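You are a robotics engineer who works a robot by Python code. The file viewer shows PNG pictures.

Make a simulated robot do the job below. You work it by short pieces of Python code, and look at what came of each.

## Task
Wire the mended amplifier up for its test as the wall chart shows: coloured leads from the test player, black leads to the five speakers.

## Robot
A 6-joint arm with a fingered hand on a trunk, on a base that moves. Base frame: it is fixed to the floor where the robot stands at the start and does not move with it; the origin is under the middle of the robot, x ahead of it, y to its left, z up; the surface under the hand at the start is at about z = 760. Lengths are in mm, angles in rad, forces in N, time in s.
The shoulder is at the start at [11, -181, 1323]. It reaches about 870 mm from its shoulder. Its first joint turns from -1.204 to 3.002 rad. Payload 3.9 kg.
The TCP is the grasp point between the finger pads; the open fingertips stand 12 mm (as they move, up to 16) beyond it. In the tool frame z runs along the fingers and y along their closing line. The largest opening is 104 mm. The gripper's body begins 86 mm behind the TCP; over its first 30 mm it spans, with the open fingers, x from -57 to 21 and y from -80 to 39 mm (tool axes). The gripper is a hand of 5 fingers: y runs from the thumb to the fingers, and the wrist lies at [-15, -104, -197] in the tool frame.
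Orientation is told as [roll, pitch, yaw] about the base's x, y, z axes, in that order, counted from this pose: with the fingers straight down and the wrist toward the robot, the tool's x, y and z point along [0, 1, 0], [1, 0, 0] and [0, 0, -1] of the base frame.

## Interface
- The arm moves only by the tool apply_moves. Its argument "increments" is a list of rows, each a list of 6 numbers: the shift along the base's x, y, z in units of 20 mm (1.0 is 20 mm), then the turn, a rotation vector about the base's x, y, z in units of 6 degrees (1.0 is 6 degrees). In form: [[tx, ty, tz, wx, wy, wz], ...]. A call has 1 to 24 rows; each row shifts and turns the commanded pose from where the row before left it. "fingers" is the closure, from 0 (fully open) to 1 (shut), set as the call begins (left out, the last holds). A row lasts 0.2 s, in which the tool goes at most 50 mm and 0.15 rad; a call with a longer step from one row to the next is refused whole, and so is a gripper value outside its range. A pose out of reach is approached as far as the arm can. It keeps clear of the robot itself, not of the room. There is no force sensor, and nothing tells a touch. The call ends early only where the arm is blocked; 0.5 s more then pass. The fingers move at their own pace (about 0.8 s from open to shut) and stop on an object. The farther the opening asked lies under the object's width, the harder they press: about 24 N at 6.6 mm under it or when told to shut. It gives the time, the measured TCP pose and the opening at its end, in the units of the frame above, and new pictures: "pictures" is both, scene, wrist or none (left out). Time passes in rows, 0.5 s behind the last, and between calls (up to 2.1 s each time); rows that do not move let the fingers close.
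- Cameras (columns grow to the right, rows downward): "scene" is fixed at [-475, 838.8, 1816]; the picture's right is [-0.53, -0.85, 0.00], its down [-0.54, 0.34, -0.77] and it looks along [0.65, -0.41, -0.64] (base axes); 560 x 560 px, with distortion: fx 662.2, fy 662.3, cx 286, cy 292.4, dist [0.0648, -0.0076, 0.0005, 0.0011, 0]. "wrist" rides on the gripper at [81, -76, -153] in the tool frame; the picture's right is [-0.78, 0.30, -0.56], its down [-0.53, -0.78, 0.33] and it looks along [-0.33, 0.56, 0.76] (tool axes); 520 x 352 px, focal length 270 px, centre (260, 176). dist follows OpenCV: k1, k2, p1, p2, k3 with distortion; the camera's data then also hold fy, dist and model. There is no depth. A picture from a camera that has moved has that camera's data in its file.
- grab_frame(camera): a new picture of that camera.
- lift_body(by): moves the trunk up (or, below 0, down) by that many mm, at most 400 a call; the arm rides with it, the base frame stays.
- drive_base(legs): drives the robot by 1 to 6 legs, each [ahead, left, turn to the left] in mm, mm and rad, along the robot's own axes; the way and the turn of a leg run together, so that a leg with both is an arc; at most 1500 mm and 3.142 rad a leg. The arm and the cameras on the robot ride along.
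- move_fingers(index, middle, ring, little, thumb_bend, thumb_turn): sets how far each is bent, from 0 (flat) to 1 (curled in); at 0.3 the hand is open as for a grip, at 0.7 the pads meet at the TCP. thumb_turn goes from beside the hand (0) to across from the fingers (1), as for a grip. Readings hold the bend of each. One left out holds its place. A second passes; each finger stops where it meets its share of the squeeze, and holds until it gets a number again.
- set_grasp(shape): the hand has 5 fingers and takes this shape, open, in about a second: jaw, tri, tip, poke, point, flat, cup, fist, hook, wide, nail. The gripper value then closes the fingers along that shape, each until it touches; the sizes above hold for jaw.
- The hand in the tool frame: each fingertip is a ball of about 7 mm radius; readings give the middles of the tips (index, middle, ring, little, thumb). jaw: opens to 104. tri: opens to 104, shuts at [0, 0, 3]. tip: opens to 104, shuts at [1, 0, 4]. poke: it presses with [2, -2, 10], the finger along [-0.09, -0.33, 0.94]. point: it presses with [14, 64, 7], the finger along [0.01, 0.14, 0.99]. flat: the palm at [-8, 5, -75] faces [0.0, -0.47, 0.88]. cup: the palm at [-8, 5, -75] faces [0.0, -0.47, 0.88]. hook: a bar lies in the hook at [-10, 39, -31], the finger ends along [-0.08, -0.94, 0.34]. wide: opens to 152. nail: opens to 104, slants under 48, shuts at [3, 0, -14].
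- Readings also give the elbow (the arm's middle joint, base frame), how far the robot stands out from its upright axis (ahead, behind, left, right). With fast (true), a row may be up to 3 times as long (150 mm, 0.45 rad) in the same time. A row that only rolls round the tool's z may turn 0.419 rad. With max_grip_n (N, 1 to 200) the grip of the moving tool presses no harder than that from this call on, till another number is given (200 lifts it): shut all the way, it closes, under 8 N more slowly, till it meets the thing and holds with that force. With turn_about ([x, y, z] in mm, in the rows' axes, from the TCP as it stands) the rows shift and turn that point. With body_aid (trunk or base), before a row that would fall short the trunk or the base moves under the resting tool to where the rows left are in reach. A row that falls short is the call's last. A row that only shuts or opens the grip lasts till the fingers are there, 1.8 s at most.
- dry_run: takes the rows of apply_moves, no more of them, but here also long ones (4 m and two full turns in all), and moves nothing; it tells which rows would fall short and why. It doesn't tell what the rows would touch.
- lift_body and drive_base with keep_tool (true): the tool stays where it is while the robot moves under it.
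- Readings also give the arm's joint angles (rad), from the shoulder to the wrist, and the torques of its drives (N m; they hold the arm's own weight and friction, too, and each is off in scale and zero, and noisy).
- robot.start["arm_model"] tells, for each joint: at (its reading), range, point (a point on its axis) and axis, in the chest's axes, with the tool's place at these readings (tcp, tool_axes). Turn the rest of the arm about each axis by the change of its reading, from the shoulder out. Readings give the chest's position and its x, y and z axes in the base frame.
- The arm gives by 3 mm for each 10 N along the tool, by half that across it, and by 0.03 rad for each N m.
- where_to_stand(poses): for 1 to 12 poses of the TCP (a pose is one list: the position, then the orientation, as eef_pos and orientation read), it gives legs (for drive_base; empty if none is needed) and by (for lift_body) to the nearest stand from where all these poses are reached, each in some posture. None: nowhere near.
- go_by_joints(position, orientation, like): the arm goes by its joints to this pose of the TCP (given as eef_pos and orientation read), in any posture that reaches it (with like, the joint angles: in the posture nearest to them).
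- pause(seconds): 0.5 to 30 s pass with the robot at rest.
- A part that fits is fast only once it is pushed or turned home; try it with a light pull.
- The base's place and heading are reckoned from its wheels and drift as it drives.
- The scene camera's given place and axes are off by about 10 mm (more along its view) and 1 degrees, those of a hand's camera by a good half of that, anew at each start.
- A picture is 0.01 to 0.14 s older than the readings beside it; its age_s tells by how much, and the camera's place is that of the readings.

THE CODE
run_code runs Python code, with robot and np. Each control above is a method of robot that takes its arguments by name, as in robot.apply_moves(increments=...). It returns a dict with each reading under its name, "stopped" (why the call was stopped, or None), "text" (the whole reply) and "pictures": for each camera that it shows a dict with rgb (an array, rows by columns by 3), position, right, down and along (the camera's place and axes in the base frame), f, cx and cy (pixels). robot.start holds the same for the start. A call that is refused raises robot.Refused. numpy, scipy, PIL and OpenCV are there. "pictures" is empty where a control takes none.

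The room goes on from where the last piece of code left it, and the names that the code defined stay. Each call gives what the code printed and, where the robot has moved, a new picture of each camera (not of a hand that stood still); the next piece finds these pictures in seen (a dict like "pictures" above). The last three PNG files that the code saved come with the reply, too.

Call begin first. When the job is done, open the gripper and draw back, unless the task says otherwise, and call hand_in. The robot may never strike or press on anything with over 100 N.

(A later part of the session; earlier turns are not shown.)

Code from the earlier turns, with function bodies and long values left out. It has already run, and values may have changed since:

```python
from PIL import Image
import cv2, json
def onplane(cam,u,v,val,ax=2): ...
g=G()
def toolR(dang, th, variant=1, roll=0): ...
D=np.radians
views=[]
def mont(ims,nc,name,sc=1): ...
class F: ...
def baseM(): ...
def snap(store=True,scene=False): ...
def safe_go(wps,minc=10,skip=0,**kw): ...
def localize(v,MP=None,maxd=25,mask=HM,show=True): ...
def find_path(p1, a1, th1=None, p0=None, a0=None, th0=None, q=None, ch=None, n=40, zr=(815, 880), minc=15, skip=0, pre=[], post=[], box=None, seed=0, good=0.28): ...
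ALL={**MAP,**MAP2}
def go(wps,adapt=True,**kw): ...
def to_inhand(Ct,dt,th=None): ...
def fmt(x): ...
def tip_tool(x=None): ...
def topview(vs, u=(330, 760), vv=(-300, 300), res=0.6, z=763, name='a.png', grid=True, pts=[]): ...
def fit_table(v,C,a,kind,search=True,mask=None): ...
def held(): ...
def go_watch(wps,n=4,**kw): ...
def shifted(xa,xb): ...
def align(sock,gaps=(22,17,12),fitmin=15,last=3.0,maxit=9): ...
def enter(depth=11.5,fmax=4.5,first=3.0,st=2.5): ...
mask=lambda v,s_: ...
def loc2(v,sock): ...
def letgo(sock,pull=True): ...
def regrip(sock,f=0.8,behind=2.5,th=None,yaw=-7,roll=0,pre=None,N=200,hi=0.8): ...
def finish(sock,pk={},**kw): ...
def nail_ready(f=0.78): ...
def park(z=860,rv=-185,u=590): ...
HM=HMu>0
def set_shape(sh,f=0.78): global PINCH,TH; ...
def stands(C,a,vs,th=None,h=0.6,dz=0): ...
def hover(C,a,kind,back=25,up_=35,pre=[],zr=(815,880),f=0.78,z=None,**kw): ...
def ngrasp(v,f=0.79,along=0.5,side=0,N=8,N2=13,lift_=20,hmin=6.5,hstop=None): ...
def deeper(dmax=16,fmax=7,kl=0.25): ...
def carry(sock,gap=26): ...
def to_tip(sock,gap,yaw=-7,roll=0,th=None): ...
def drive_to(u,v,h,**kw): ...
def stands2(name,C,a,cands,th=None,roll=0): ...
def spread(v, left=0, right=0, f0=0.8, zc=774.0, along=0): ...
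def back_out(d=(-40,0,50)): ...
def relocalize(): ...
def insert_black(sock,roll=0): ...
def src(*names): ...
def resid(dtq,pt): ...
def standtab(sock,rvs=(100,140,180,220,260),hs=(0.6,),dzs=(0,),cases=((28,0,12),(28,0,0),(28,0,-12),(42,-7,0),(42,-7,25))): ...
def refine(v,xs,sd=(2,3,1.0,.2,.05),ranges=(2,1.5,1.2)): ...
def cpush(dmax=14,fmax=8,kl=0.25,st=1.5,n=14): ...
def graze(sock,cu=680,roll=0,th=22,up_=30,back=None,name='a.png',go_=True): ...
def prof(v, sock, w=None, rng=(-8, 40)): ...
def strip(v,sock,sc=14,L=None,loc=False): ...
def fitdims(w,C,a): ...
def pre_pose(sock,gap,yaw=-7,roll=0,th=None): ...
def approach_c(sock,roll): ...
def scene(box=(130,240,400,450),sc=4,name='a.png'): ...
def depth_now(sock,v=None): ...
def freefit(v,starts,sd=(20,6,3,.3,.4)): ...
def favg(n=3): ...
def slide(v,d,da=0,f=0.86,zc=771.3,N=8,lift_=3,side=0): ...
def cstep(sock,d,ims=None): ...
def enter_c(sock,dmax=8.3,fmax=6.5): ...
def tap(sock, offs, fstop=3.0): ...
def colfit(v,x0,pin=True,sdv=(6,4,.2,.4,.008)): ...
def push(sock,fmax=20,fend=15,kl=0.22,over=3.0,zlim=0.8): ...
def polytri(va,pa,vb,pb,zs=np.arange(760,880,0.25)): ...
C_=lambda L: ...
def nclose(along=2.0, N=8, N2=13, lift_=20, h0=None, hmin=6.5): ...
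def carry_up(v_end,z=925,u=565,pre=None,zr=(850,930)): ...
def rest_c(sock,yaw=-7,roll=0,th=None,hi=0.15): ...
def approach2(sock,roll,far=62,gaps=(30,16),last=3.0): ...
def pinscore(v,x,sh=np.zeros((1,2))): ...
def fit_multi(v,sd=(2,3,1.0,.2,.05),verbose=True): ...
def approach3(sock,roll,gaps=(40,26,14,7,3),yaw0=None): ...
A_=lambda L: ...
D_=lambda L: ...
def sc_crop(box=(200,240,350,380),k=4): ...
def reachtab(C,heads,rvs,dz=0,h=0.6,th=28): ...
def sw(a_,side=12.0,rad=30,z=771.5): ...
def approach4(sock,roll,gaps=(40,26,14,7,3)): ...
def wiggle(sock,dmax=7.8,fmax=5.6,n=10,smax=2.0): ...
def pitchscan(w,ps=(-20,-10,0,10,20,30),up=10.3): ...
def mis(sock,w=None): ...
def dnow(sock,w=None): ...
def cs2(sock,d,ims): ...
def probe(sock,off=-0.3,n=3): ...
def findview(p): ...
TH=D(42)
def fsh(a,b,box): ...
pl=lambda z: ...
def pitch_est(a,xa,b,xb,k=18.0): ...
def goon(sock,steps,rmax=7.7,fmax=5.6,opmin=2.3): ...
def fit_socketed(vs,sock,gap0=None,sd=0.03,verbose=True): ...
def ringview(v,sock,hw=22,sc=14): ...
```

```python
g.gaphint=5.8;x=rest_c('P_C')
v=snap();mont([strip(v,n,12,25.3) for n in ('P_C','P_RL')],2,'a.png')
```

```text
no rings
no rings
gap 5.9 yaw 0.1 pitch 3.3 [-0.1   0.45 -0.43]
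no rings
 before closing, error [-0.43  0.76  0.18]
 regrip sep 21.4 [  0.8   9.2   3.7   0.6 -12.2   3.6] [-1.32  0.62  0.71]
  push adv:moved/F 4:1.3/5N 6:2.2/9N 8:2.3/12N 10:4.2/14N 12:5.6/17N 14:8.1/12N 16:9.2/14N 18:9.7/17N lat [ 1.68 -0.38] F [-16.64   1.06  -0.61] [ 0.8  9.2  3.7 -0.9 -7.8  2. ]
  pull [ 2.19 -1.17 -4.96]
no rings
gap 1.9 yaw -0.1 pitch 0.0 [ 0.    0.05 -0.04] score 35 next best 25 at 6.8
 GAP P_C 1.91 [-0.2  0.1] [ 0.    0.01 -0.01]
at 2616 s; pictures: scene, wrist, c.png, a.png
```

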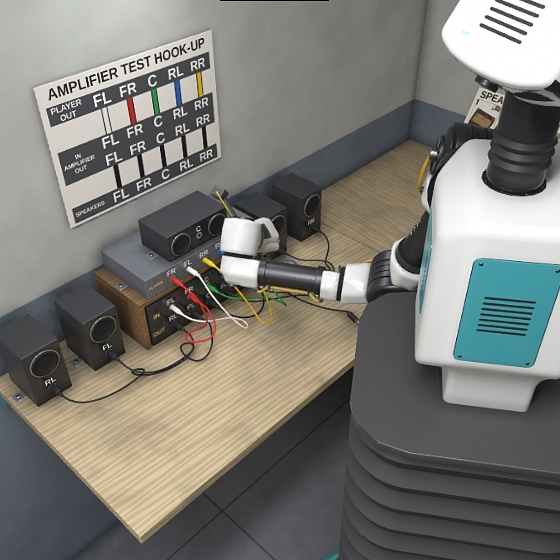

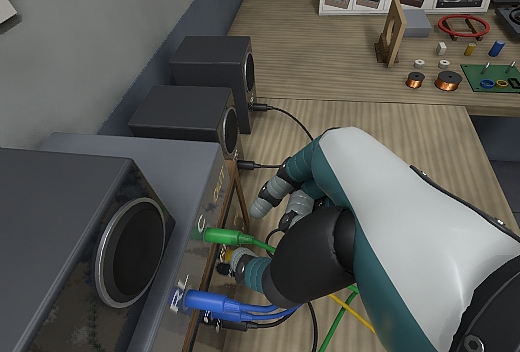

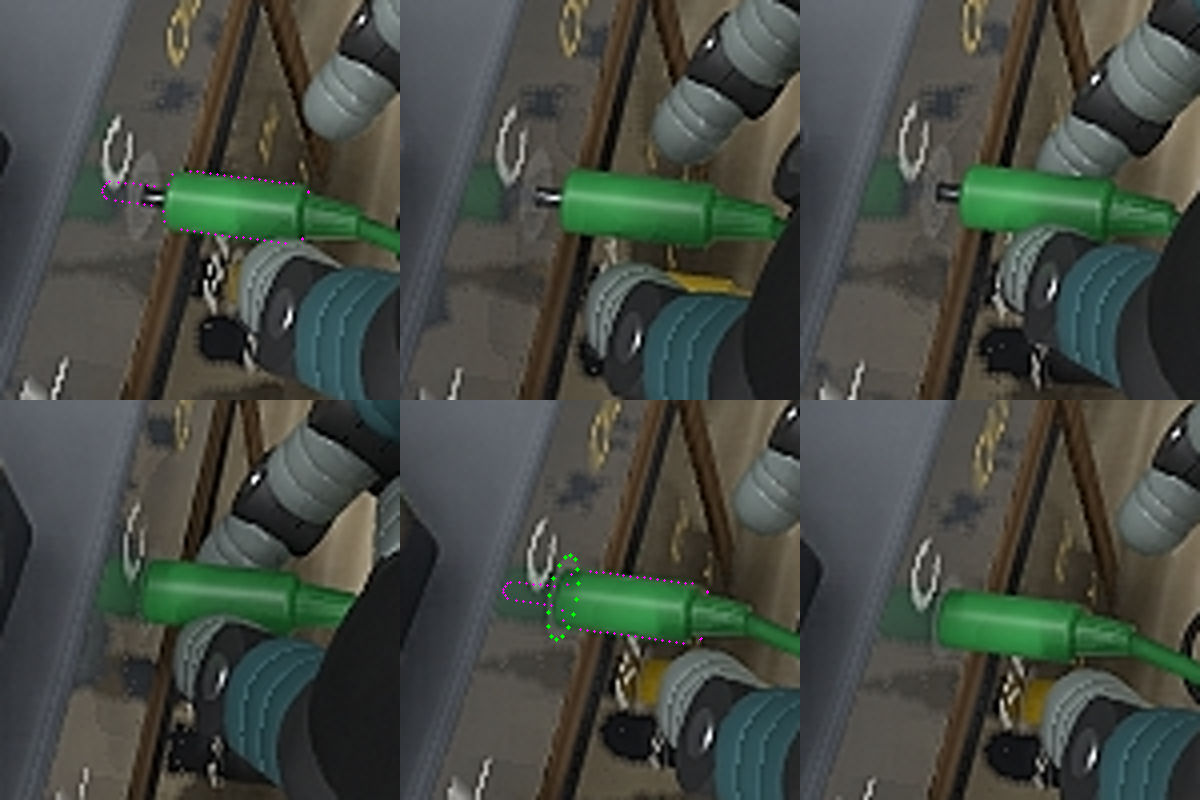

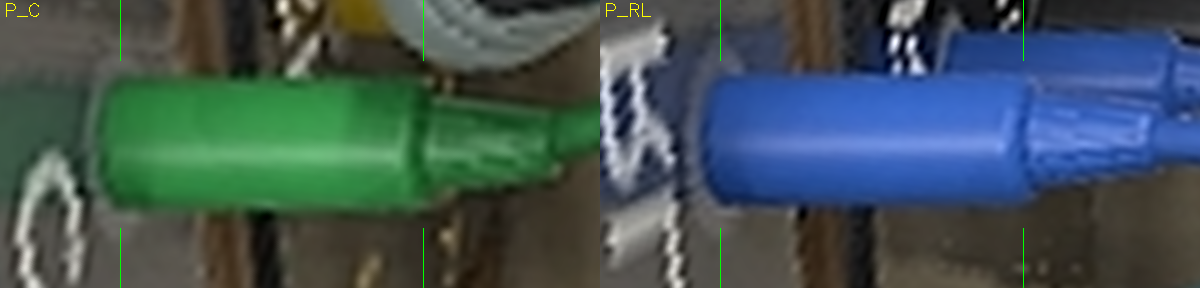

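```python
g.done['P_C']='x';back_out((-55,-15,20));set_shape('nail');drive_to(15,200,0.6)
safe_go([(np.array([520,10,940.]),toolR(D(0),TH))],skip=2,hold=2);v1=snap()
safe_go([(np.array([470,50,930.]),toolR(D(20),TH))],skip=2,hold=2);v2=snap()
Image.fromarray(cv2.resize(v1['rgb'],None,fx=2.5,fy=2.5,interpolation=cv2.INTER_CUBIC)).save('a.png');Image.fromarray(cv2.resize(v2['rgb'],None,fx=2.5,fy=2.5,interpolation=cv2.INTER_CUBIC)).save('b.png');scene((200,220,400,380),6,'c.png')
```

```text
base [ 17.3  194.14   0.61] tcp [602.05   1.08 951.23]
at 2625 s; pictures: scene, wrist, a.png, b.png, c.png
```

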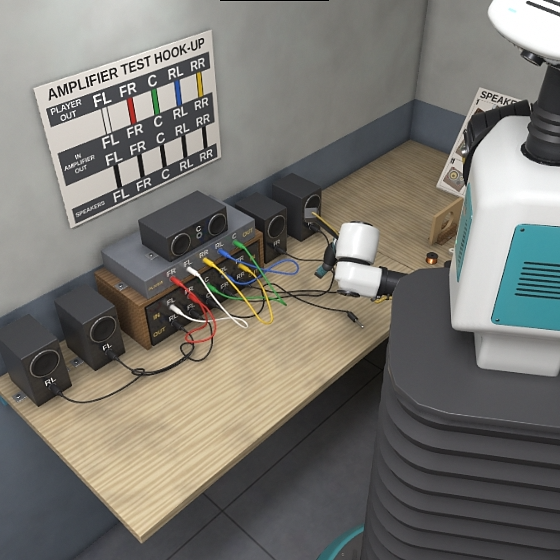

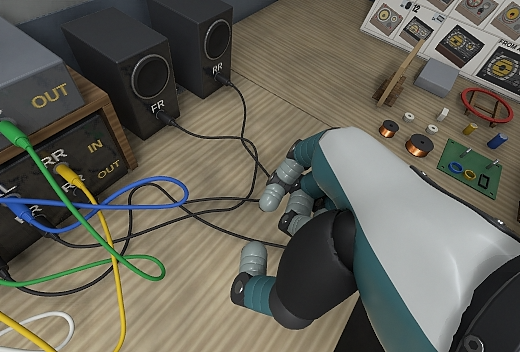

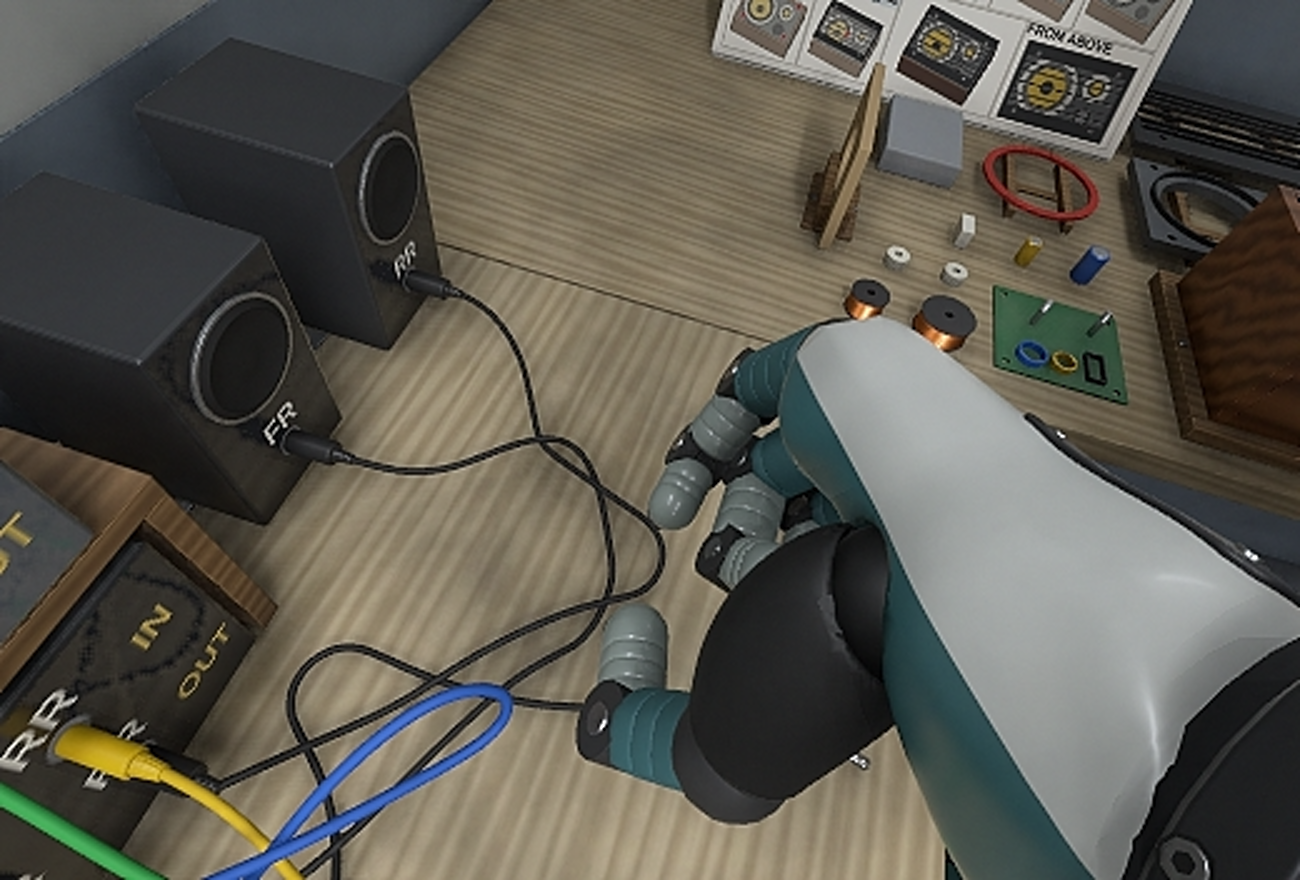

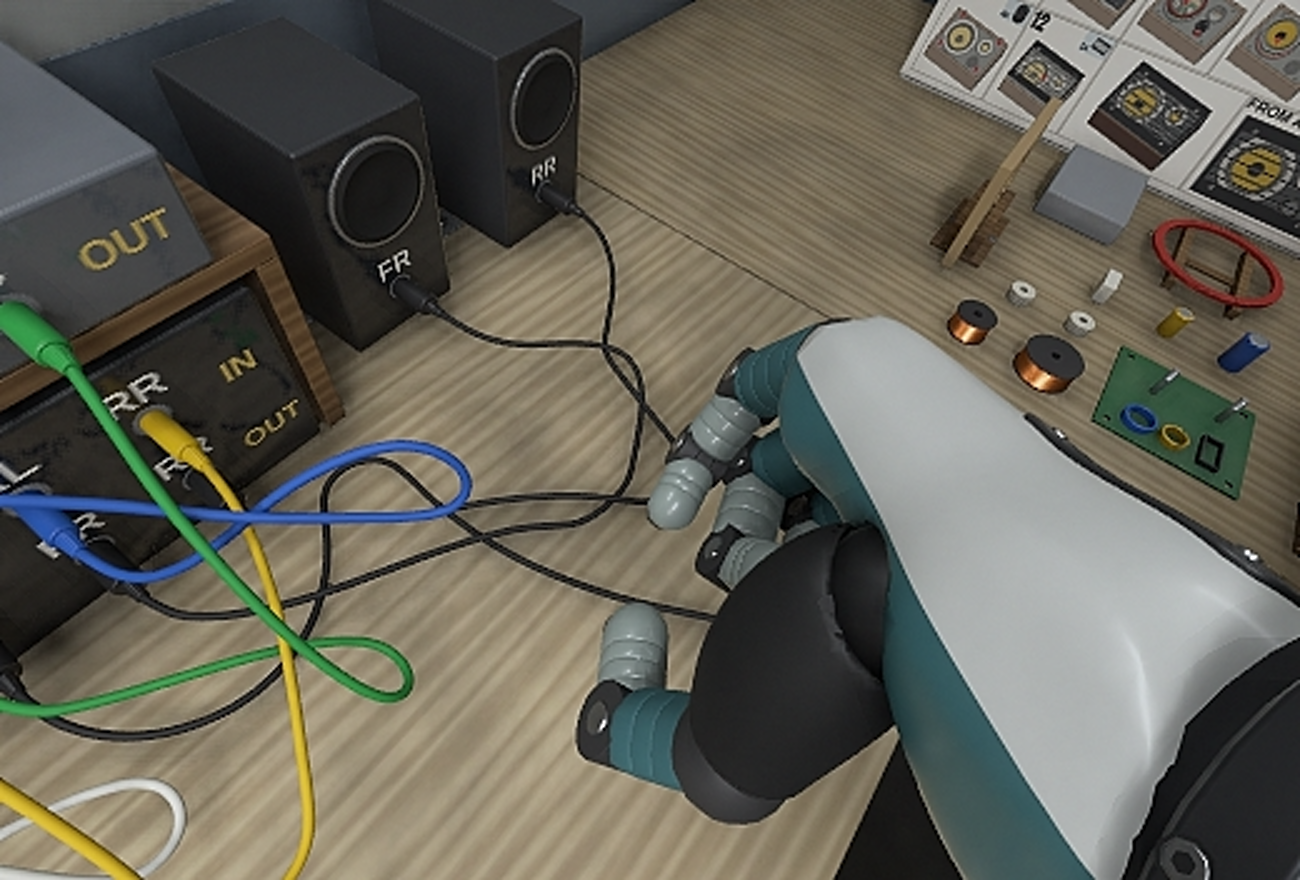

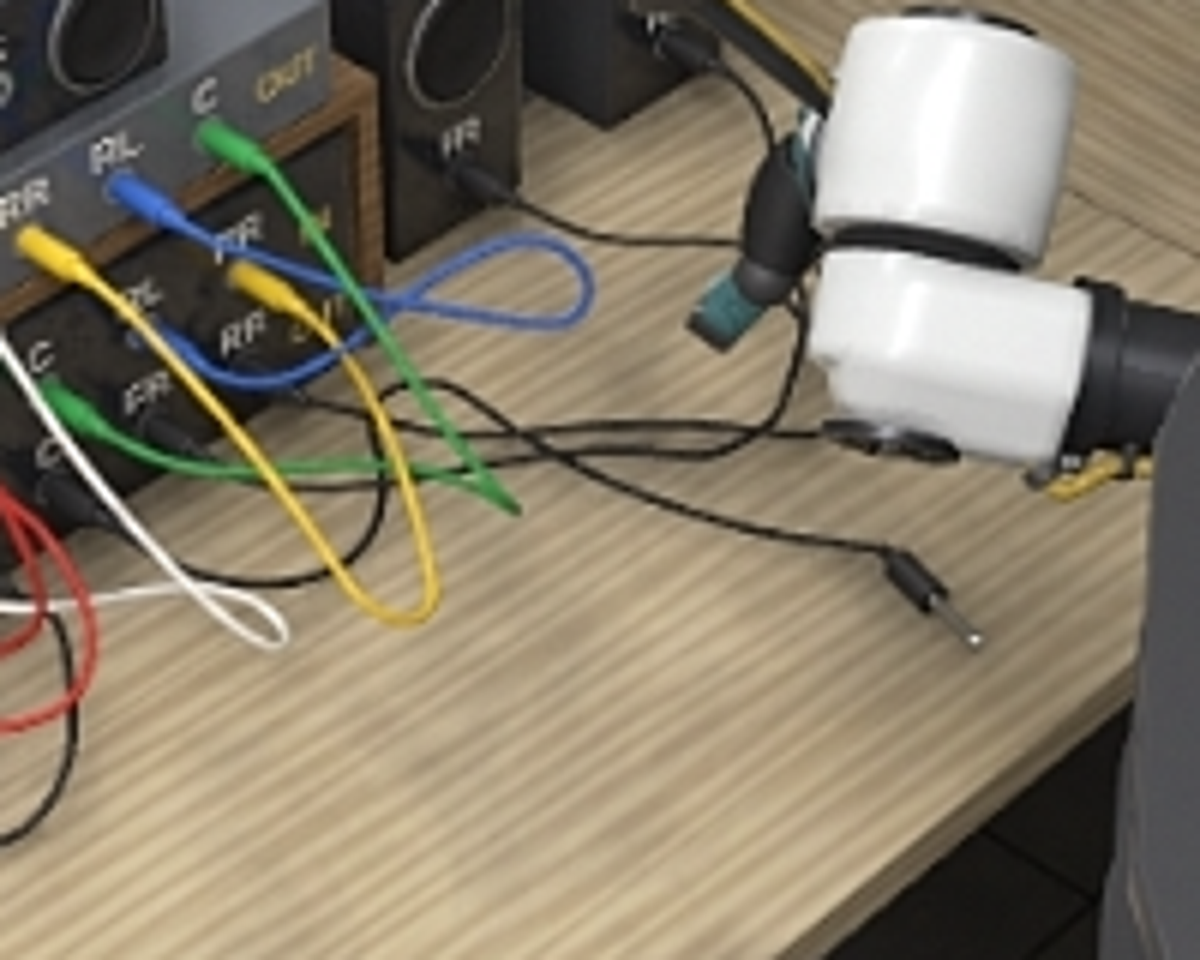

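```python
print(onplane(v1['cam'],346,306,766));drive_to(15,110,0.6,keep_tool=True)
wps=find_path([455,-5,870],D(160),zr=(880,935),skip=2,n=80);go(wps,hold=2,fingers=0.76);v=snap();topview([v],u=(340,560),vv=(-120,100),res=0.3,z=766,name='a.png')
```

```text
[385.84  -6.31 766.  ]
base [ 15.54 174.53   0.61] tcp [469.67  49.13 929.13]
path q 0.25 (51.1, 2, 27) [array([627., -42., 909.]), array([559.,  41., 900.]), array([455.,  -5., 870.])]
at 2632 s; pictures: scene, wrist, a.png
```

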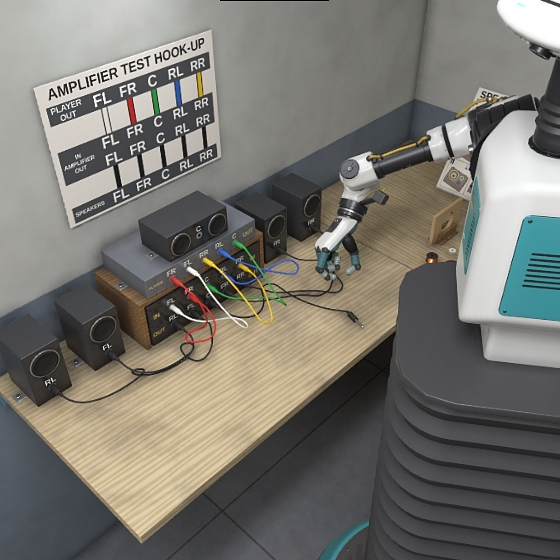

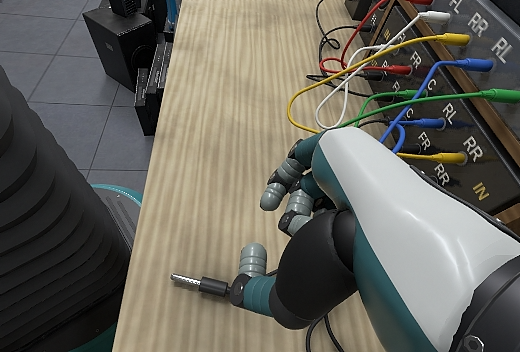

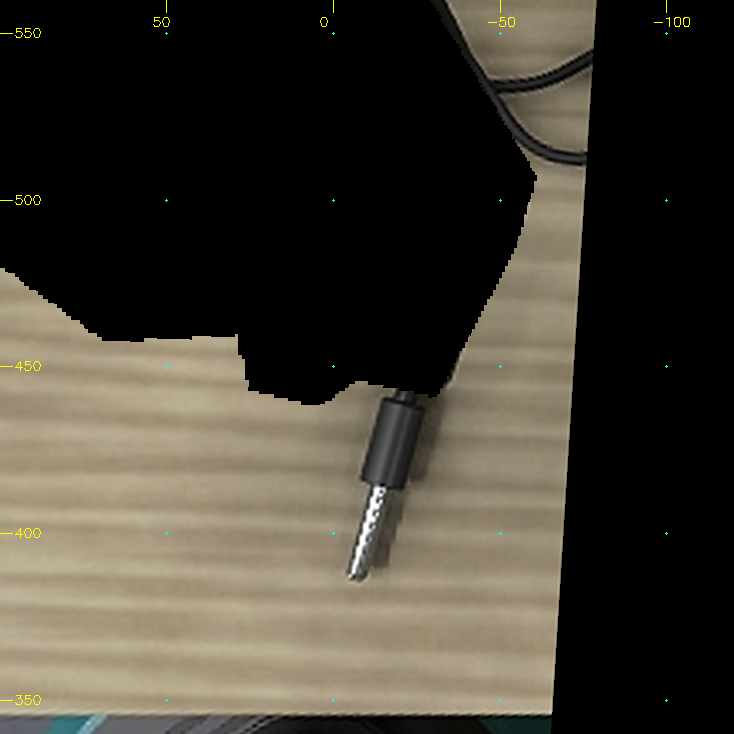

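```python
C,a=fit_table(v,np.array([427,-17.5,766.75]),D(166),'k');drive_to(15,105,0.6,keep_tool=True);v=hover(C,a,'k');print(g.q)
```

```text
table fit [427.22 -17.95] 165.4 deg score 35.2
base [ 13.68 106.09   0.6 ] tcp [455.96  -3.94 870.53]
path q 0.67 (34.6, 6, 5) [array([452., -13., 842.]), array([447., -23., 813.]), array([447., -23., 788.])]
table fit [427.24 -19.48] 165.3 deg score 40.8
[-0.14  0.74  0.    1.39  1.59 -1.25 -0.92]
at 2636 s; pictures: scene, wrist, a.png
```

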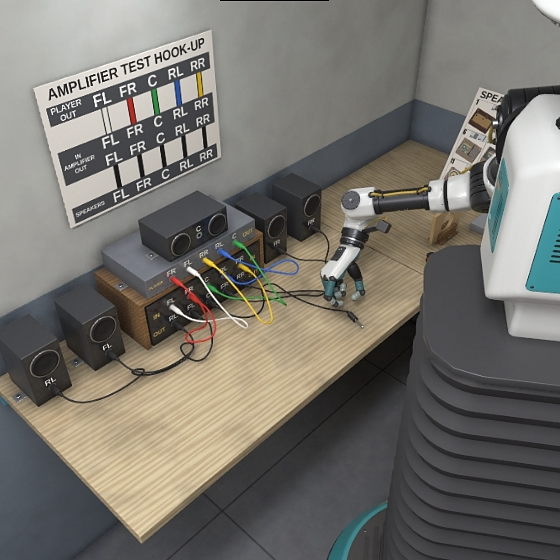

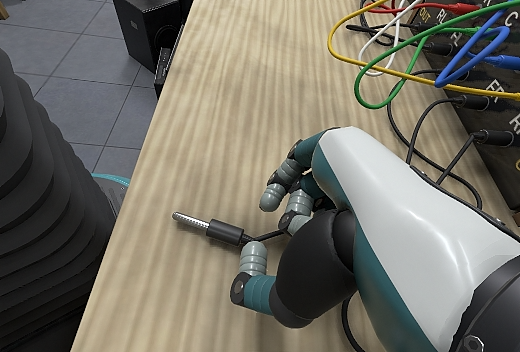

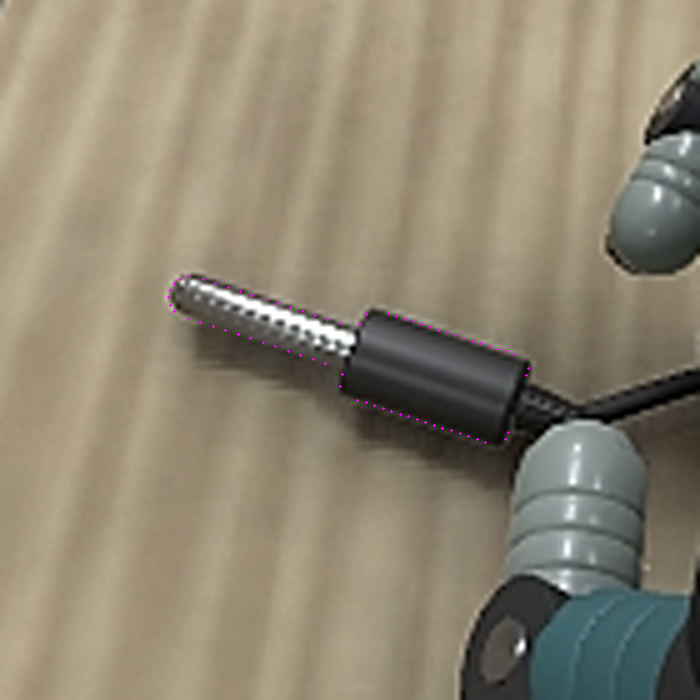

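```python
standtab('S_C',rvs=(140,180,220,260),cases=((28,0,0),(28,0,10),(42,-7,0),(42,-7,25)))
v=ngrasp(v,f=0.79,along=0.5,N=12,N2=0);print(g.r['opening'],g.ih0);vs_=views[-2];x=g.ih.copy();x_=refine(vs_,x.copy(),ranges=(1.5,1.2));print(fmt(x_));pitch_est(vs_,x_,v,x)
```

```text
S_C h 0.6 dz 0 rv 140  0.26  0.24  0.26  0.33
S_C h 0.6 dz 0 rv 180  0.26  0.26  0.32  0.23
S_C h 0.6 dz 0 rv 220  0.27  0.29  0.32  0.09
S_C h 0.6 dz 0 rv 260  0.31  0.37  0.34 -0.13
table fit [427.58 -18.62] 165.0 deg score 25.2
 down 11.7/13.0/-0.4N 10.9/11.7/-0.3N 9.9/10.7/-0.4N 8.9/9.8/-0.4N 7.7/9.3/2.3N 6.5/9.2/3.6N
 shut [  5.1   9.5 -14.1   2.9 -12.8 -14.7]
 on bench C [-2.99  1.   12.3 ] yaw 0.0 pitch -0.1 pinch [-3.23  1.65 14.59]
 lifted [  3.4  10.3 -13.    2.4 -13.4 -15.5]
multi score 24.9 C [-3.12  1.86 11.88] yaw 4.2 pitch -3.0
6.7 [-2.99  1.   12.3   0.   -0.  ]
C [-2.25  0.85 11.63] yaw 5.4 pitch -3.4
index [1.25 1.  ] 0.96 thumb [0.88 1.25] 0.99 line yaw -0.7, apparent -1.4 -> pitch 1.7
at 2644 s; pictures: scene, wrist, b.png
```

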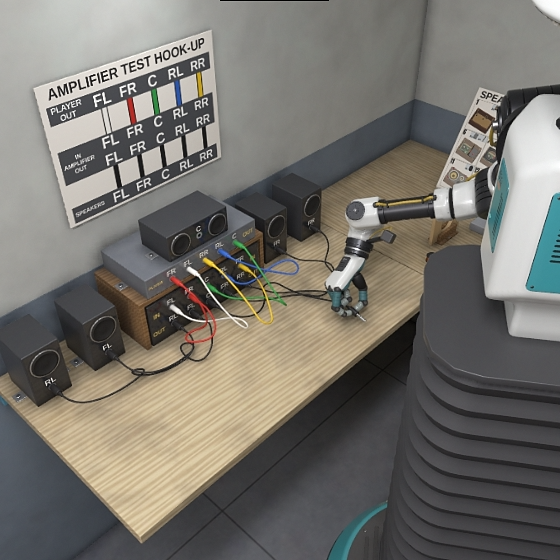

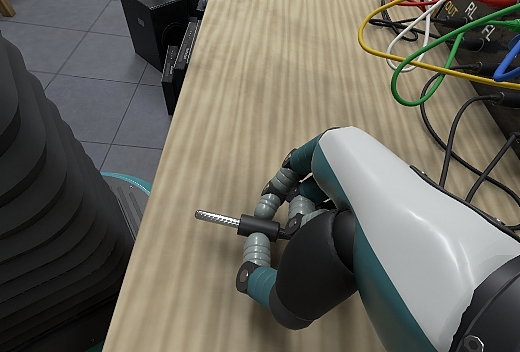

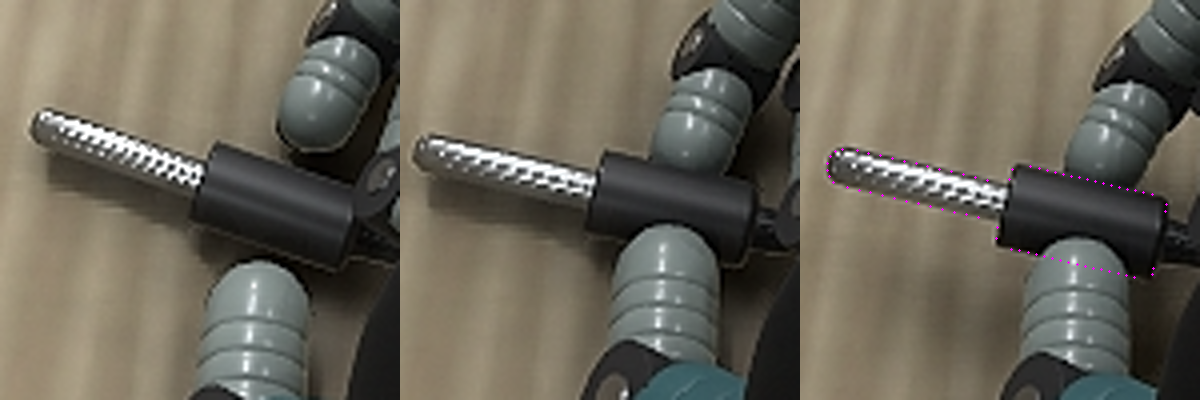

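```python
ims=[];go_watch([(np.array([398,30,800.]),toolR(D(150),TH))],n=4);ims.append(sc_crop((150,230,370,420),3))
drive_to(15,230,0.6);held();print(g.r['opening']);ims.append(sc_crop((150,230,370,420),3))
drive_to(15,330,0.6);held();print(g.r['opening']);ims.append(sc_crop((150,230,370,420),3));mont(ims,2,'a.png')
```

```text
[398.  31. 802.] 150 [  3.4  10.3 -13.    1.3 -14.2 -14.6] 7.2
base [ 16.72 233.79   0.6 ] tcp [398.34 155.73 801.43]
7.2
base [ 15.37 326.99   0.61] tcp [398.69 252.24 800.83]
7.2
at 2649 s; pictures: scene, wrist, c.png, a.png
```

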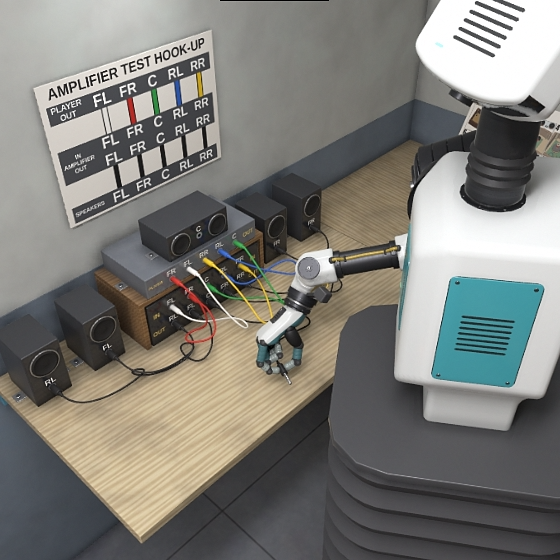

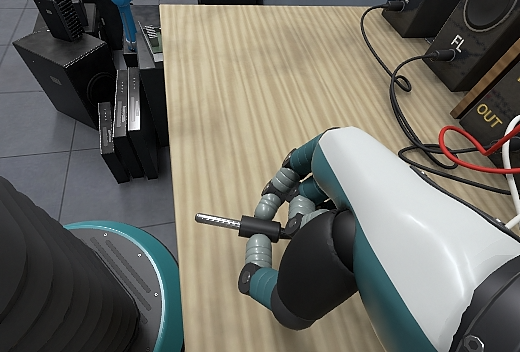

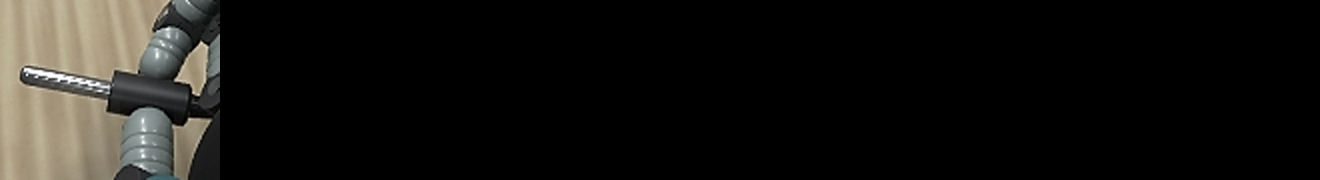

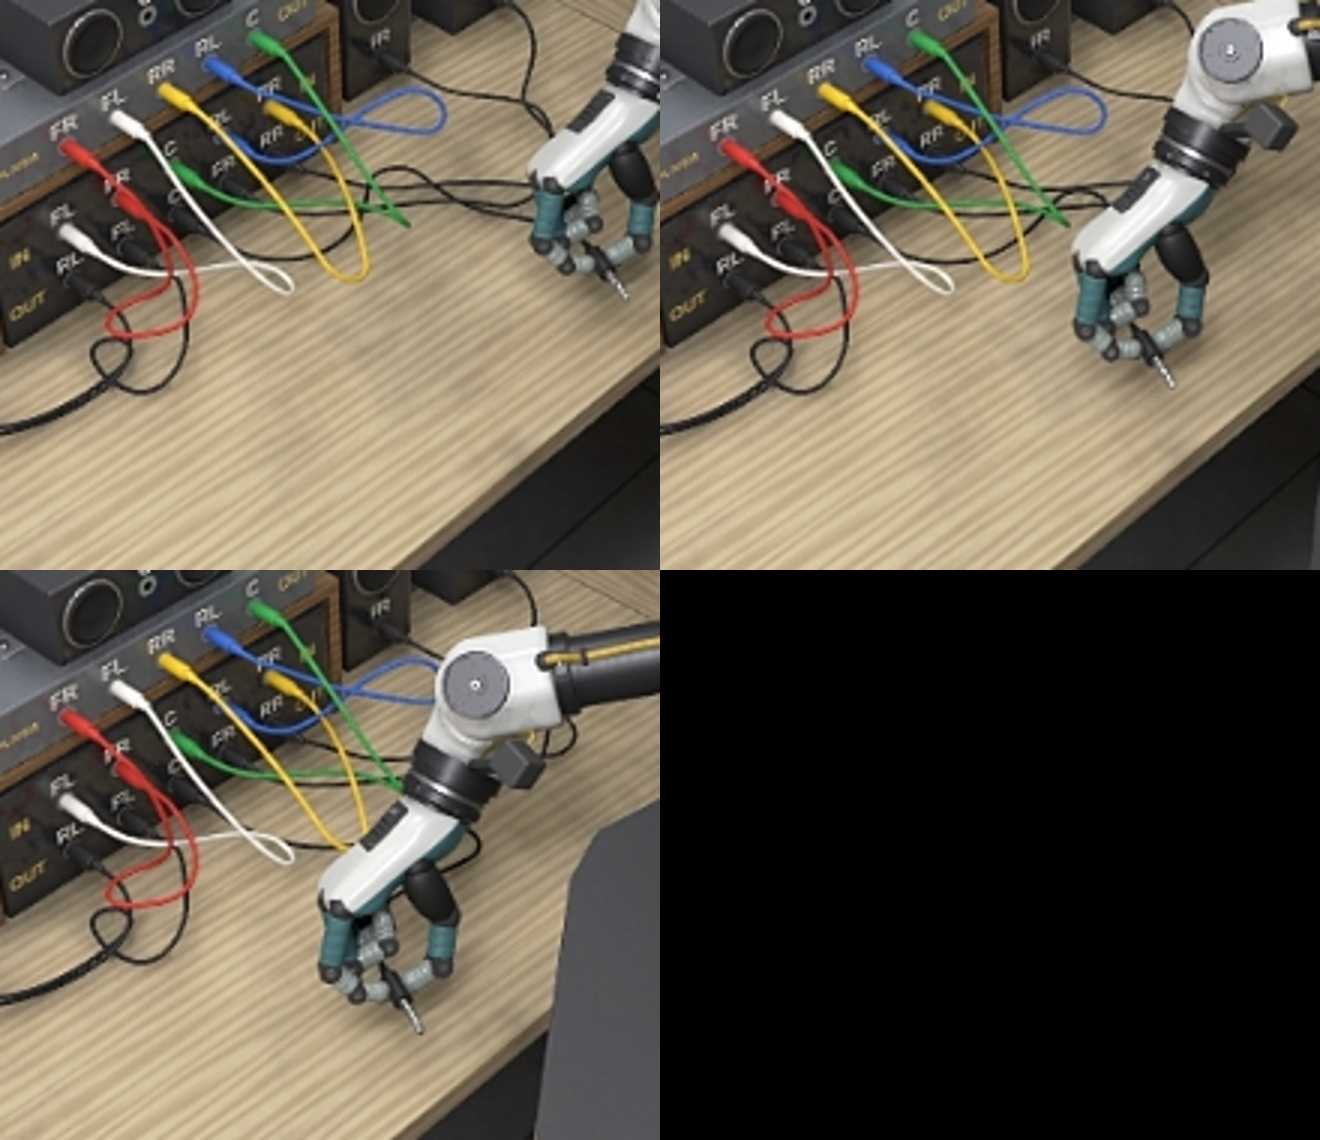

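```python
wps=find_path([455,215,900],D(45),pre=[(g.cp+[5,-5,40],g.cR)],post=[(np.array([480,195,960.]),toolR(D(15),TH))],skip=2,minc=12,zr=(850,900),n=100);go_watch(wps)
drive_to(15,376,0.6,keep_tool=True);held();print(g.r['opening'],baseM());scene((150,200,370,420),4,'a.png')
```

```text
path q 0.12 (67.5, 6, 5) [array([404., 247., 841.]), array([429., 231., 870.]), array([455., 215., 900.]), array([480., 195., 960.])]
    [404. 245. 844.] 145 [  5.1  10.7 -13.7   0.9 -12.8 -15. ] 6.7
    [416. 238. 857.] 124 [  3.4  10.3 -12.7   0.9 -12.8 -15. ] 6.7
    [426. 233. 868.] 103 [  3.4  10.3 -12.7   0.9 -12.8 -15. ] 6.7
    [437. 226. 880.] 82 [  3.4  10.3 -12.7   0.9 -12.8 -15. ] 6.7
    [447. 219. 892.] 61 [  3.4  10.3 -12.7   0.9 -12.8 -15. ] 6.7
    [459. 212. 910.] 40 [  3.4  10.3 -12.7   0.9 -12.8 -15. ] 6.7
    [475. 198. 950.] 20 [  3.4  10.3 -12.7   0.9 -12.8 -15. ] 6.9
    [480. 196. 959.] 15 [  3.4  10.3 -12.7   0.9 -12.8 -15. ] 6.9
base [ 17.36 376.     0.6 ] tcp [480.51 197.71 959.73]
6.9 (np.float64(17.364092270538933), np.float64(375.99849643363444), np.float64(0.6028308477866039))
at 2662 s; pictures: scene, wrist, c.png, a.png
```

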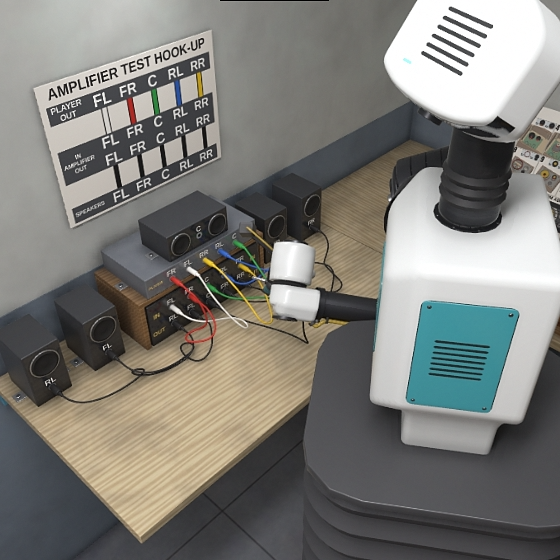

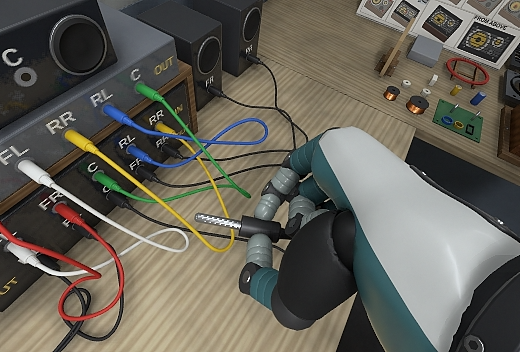

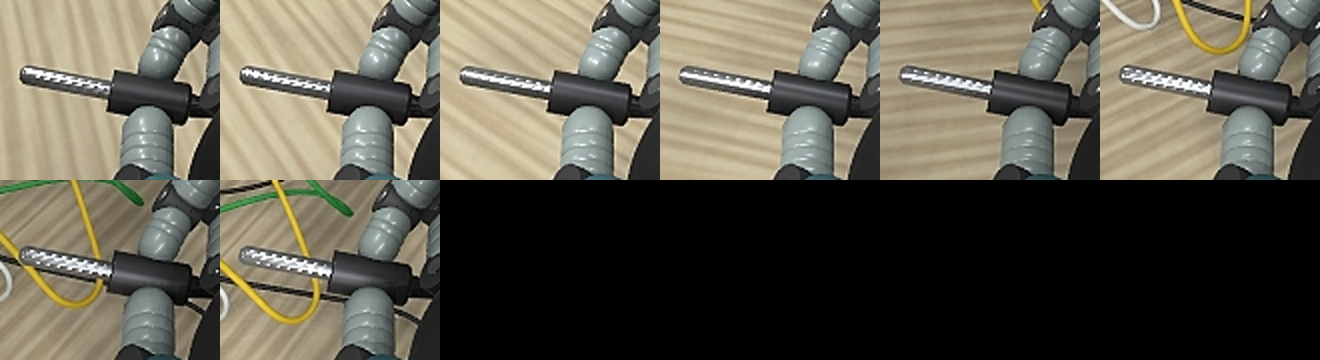

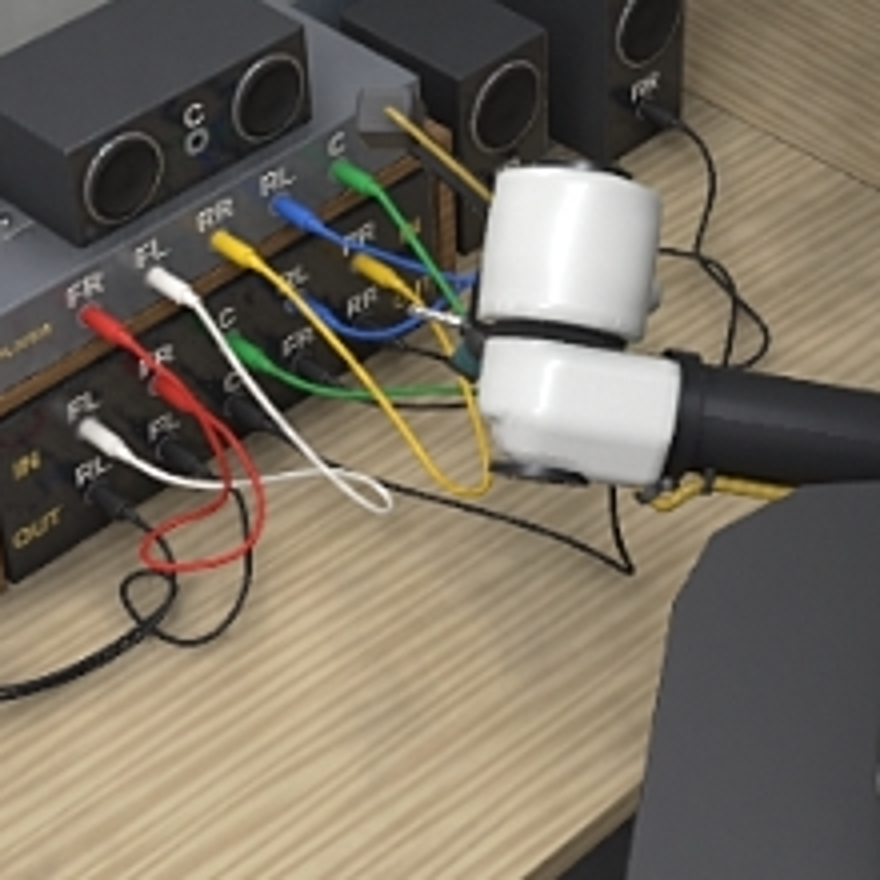

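```python
safe_go([(np.array([555,196,975.]),toolR(0,TH))],skip=2,step=12,hold=2);held();v=snap();x=fit_multi(v,(2,3,1,.2,.12));pitch_est(vs_,x_,v,x);print(g.r['opening'],len(F.obs))
Image.fromarray(ringview(v,'S_C',26,12)).save('a.png');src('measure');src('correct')
```

```text
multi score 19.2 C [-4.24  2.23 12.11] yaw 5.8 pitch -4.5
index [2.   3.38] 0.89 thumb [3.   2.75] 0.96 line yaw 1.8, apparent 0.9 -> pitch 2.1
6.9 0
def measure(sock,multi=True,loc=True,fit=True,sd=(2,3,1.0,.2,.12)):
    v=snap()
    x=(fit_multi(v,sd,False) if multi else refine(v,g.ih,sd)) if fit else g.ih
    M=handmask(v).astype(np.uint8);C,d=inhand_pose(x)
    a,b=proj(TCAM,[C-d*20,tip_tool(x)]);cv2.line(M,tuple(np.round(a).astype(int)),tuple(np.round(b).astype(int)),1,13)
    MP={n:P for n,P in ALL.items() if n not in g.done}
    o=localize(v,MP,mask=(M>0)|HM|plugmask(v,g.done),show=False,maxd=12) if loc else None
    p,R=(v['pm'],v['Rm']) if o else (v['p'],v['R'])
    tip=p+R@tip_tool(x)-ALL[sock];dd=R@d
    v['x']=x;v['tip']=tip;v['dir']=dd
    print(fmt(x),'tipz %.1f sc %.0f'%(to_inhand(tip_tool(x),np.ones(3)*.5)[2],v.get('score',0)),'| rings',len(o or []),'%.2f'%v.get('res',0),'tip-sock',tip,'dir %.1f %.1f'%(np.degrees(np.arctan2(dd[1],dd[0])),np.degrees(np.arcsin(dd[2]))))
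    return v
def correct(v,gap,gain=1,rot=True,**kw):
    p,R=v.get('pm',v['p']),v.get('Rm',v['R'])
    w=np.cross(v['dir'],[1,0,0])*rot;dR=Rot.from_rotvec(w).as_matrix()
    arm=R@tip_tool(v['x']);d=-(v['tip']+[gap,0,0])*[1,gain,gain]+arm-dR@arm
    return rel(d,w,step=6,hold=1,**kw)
at 2664 s; pictures: scene, wrist, a.png
```

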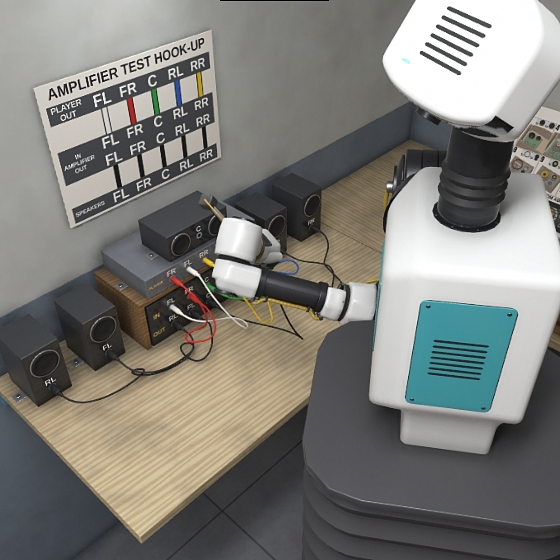

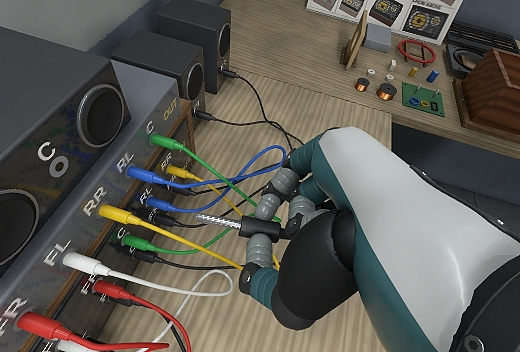

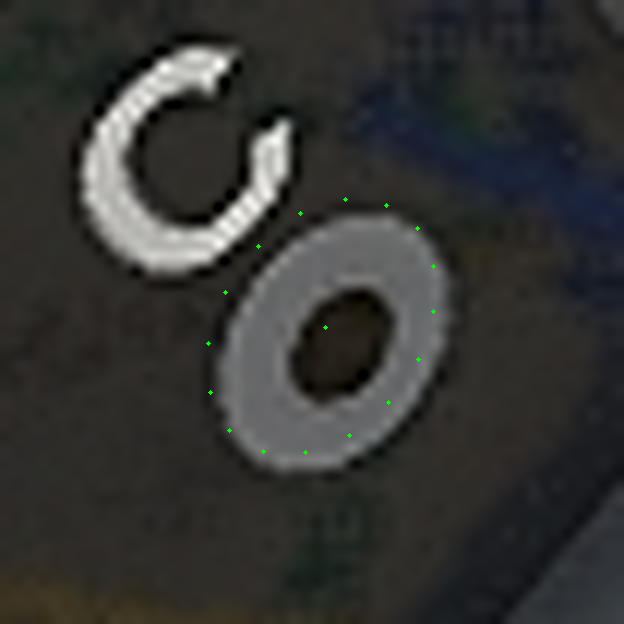

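```python
localize(v,{'S_C':ALL['S_C']},mask=HM,maxd=3);print('e',np.degrees(g.e));sv=g.ih0.copy();sh=[]
for i in range(1,640):
    w=views[i];t=w['tips'];sep=t[0][1]-t[4][1]
    if t[0][2]<-8 and 21<sep<26 and w['cp'][2]<762 and (views[i-1]['tips'][0][1]-views[i-1]['tips'][4][1])>29: sh.append(i)
print(sh)
for i in sh[:12]:
    a_=views[i];g.ih0=np.array([-3,1,12.2,0,0]);xa=fit_multi(a_,(2,3,1,.2,.12),False)
    if a_['score']<17: continue
    js=[j for j in range(i+1,min(i+14,len(views))) if views[j]['cp'][0]>615 and views[j]['tips'][0][2]<-8 and 19<views[j]['tips'][0][1]-views[j]['tips'][4][1]<26][:4]
    print('--',i,fmt(xa),'sc %.0f'%a_['score'])
    for j in js[-2:]:
        xb=fit_multi(views[j],(2,3,1,.2,.12),False);print('    ',j,fmt(xb),'tipz %.1f'%to_inhand(tip_tool(xb),np.ones(3)*.5)[2],end=' ');pitch_est(a_,xa,views[j],xb)
g.ih0=sv
```

```text
loc 1 rings shift [ 1.52 -0.74] -0.01 deg res 0.00 view dev [ 0. -0.  0.] vs cmd [ 0.03  0.52 -0.02] [-0.03  0.19  0.02]
e 0.0
[185, 249, 277, 300, 324, 348, 464, 557, 609]
-- 185 C [-2.72  5.7  12.22] yaw -1.7 pitch 4.1 sc 17
     190 C [-1.7   2.38 12.44] yaw 0.7 pitch 3.0 tipz 14.7 index [-0.12  3.25] 0.84 thumb [-0.88  0.5 ] 0.97 line yaw -3.5, apparent 3.0 -> pitch -15.0
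     191 C [-1.68  2.31 12.23] yaw 1.0 pitch 2.8 tipz 14.3 index [-0.25  3.38] 0.84 thumb [-0.88  0.5 ] 0.97 line yaw -3.3, apparent 3.3 -> pitch -15.4
-- 249 C [-3.48  5.71 11.82] yaw 1.0 pitch 0.1 sc 18
     254 C [-3.16  1.73 12.07] yaw 7.2 pitch -2.9 tipz 9.9 index [-1.5   4.62] 0.85 thumb [0.12 1.5 ] 0.95 line yaw 1.3, apparent 7.5 -> pitch -14.5
     255 C [-3.16  1.69 12.28] yaw 7.4 pitch -3.1 tipz 9.9 index [-1.38  4.62] 0.85 thumb [-0.12  1.62] 0.96 line yaw 0.6, apparent 7.8 -> pitch -16.7
-- 277 C [-4.2   1.35 12.52] yaw 1.6 pitch -0.9 sc 21
     281 C [-4.3   1.93 12.01] yaw 1.9 pitch -0.0 tipz 12.0 index [0.25 1.25] 0.91 thumb [ 0.62 -0.12] 0.99 line yaw -0.1, apparent -0.0 -> pitch -0.0
     282 C [-4.29  1.93 12.09] yaw 1.9 pitch -0.2 tipz 12.0 index [0.5  0.25] 0.88 thumb [ 0.62 -0.12] 0.97 line yaw 0.0, apparent 0.0 -> pitch 0.0
-- 300 C [-3.37  0.89 12.31] yaw 1.9 pitch -1.6 sc 20
     305 C [-2.7   1.59 12.05] yaw 1.7 pitch 2.7 tipz 14.1 index [-1.12  0.75] 0.85 thumb [ 0.62 -0.75] 0.93 line yaw 2.7, apparent -2.0 -> pitch 10.9
     306 C [-3.18  2.17 11.85] yaw 1.6 pitch 3.1 tipz 14.2 index [-0.38  2.  ] 0.86 thumb [0.5  0.25] 0.94 line yaw 0.8, apparent -2.3 -> pitch 7.1
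-- 324 C [-3.06  0.79 12.49] yaw 0.3 pitch -0.6 sc 29
     329 C [-2.87  1.77 12.62] yaw 1.6 pitch -0.4 tipz 12.3 index [-0.88  1.12] 0.91 thumb [-0.12  0.38] 0.97 line yaw 1.0, apparent 1.2 -> pitch -0.5
     330 C [-2.9   1.84 12.73] yaw 1.6 pitch -0.3 tipz 12.5 index [-0.88  0.75] 0.90 thumb [-0.25  0.62] 0.97 line yaw 1.2, apparent 1.2 -> pitch -0.2
-- 348 C [-2.83  0.26 11.83] yaw -3.3 pitch -1.4 sc 23
     353 C [-2.02  2.41 11.57] yaw -2.2 pitch 4.2 tipz 14.7 index [-0.25  3.12] 0.85 thumb [-0.12 -0.25] 0.95 line yaw -2.2, apparent -1.3 -> pitch -2.2
     354 C [-2.15  2.6  11.99] yaw -1.9 pitch 3.7 tipz 14.7 index [-0.12  3.38] 0.85 thumb [-0.12 -0.25] 0.95 line yaw -2.6, apparent -0.7 -> pitch -4.4
at 2664 s; pictures: none, as the robot has not moved
```

```python
g.roll=0.;g.ih0[4]=D(-1.5);g.ih=fit_multi(v,(2,3,1,.2,.06));carry('S_C');print(g.r['opening']);v=align('S_C');print(fmt(g.ih),g.r['opening']);pitch_est(vs_,x_,v,g.ih);scene((150,200,370,420),4,'b.png')
```

```text
multi score 19.2 C [-4.24  2.21 12.04] yaw 5.8 pitch -4.4
6.9
no rings
C [-0.81  5.66 12.09] yaw -16.2 pitch 1.0 tipz 12.9 sc 14 | rings 0 0.00 tip-sock [-24.22 -15.42   5.27] dir -22.1 5.4
Traceback (most recent call last):
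  File "code364", line 1, in <module>
    g.roll=0.;g.ih0[4]=D(-1.5);g.ih=fit_multi(v,(2,3,1,.2,.06));carry('S_C');print(g.r['opening']);v=align('S_C');print(fmt(g.ih),g.r['opening']);pitch_est(vs_,x_,v,g.ih);scene((150,200,370,420),4,'b.png')
                                                                                                     ~~~~~^^^^^^^
  File "code70", line 20, in align
    if v['score']<fitmin: Image.fromarray(show(v,v['x'],sock,55,6)).save('a.png');raise RuntimeError('poor fit')
                                                                                  ^^^^^^^^^^^^^^^^^^^^^^^^^^^^^^
RuntimeError: poor fit
at 2666 s; pictures: scene, wrist, a.png
```

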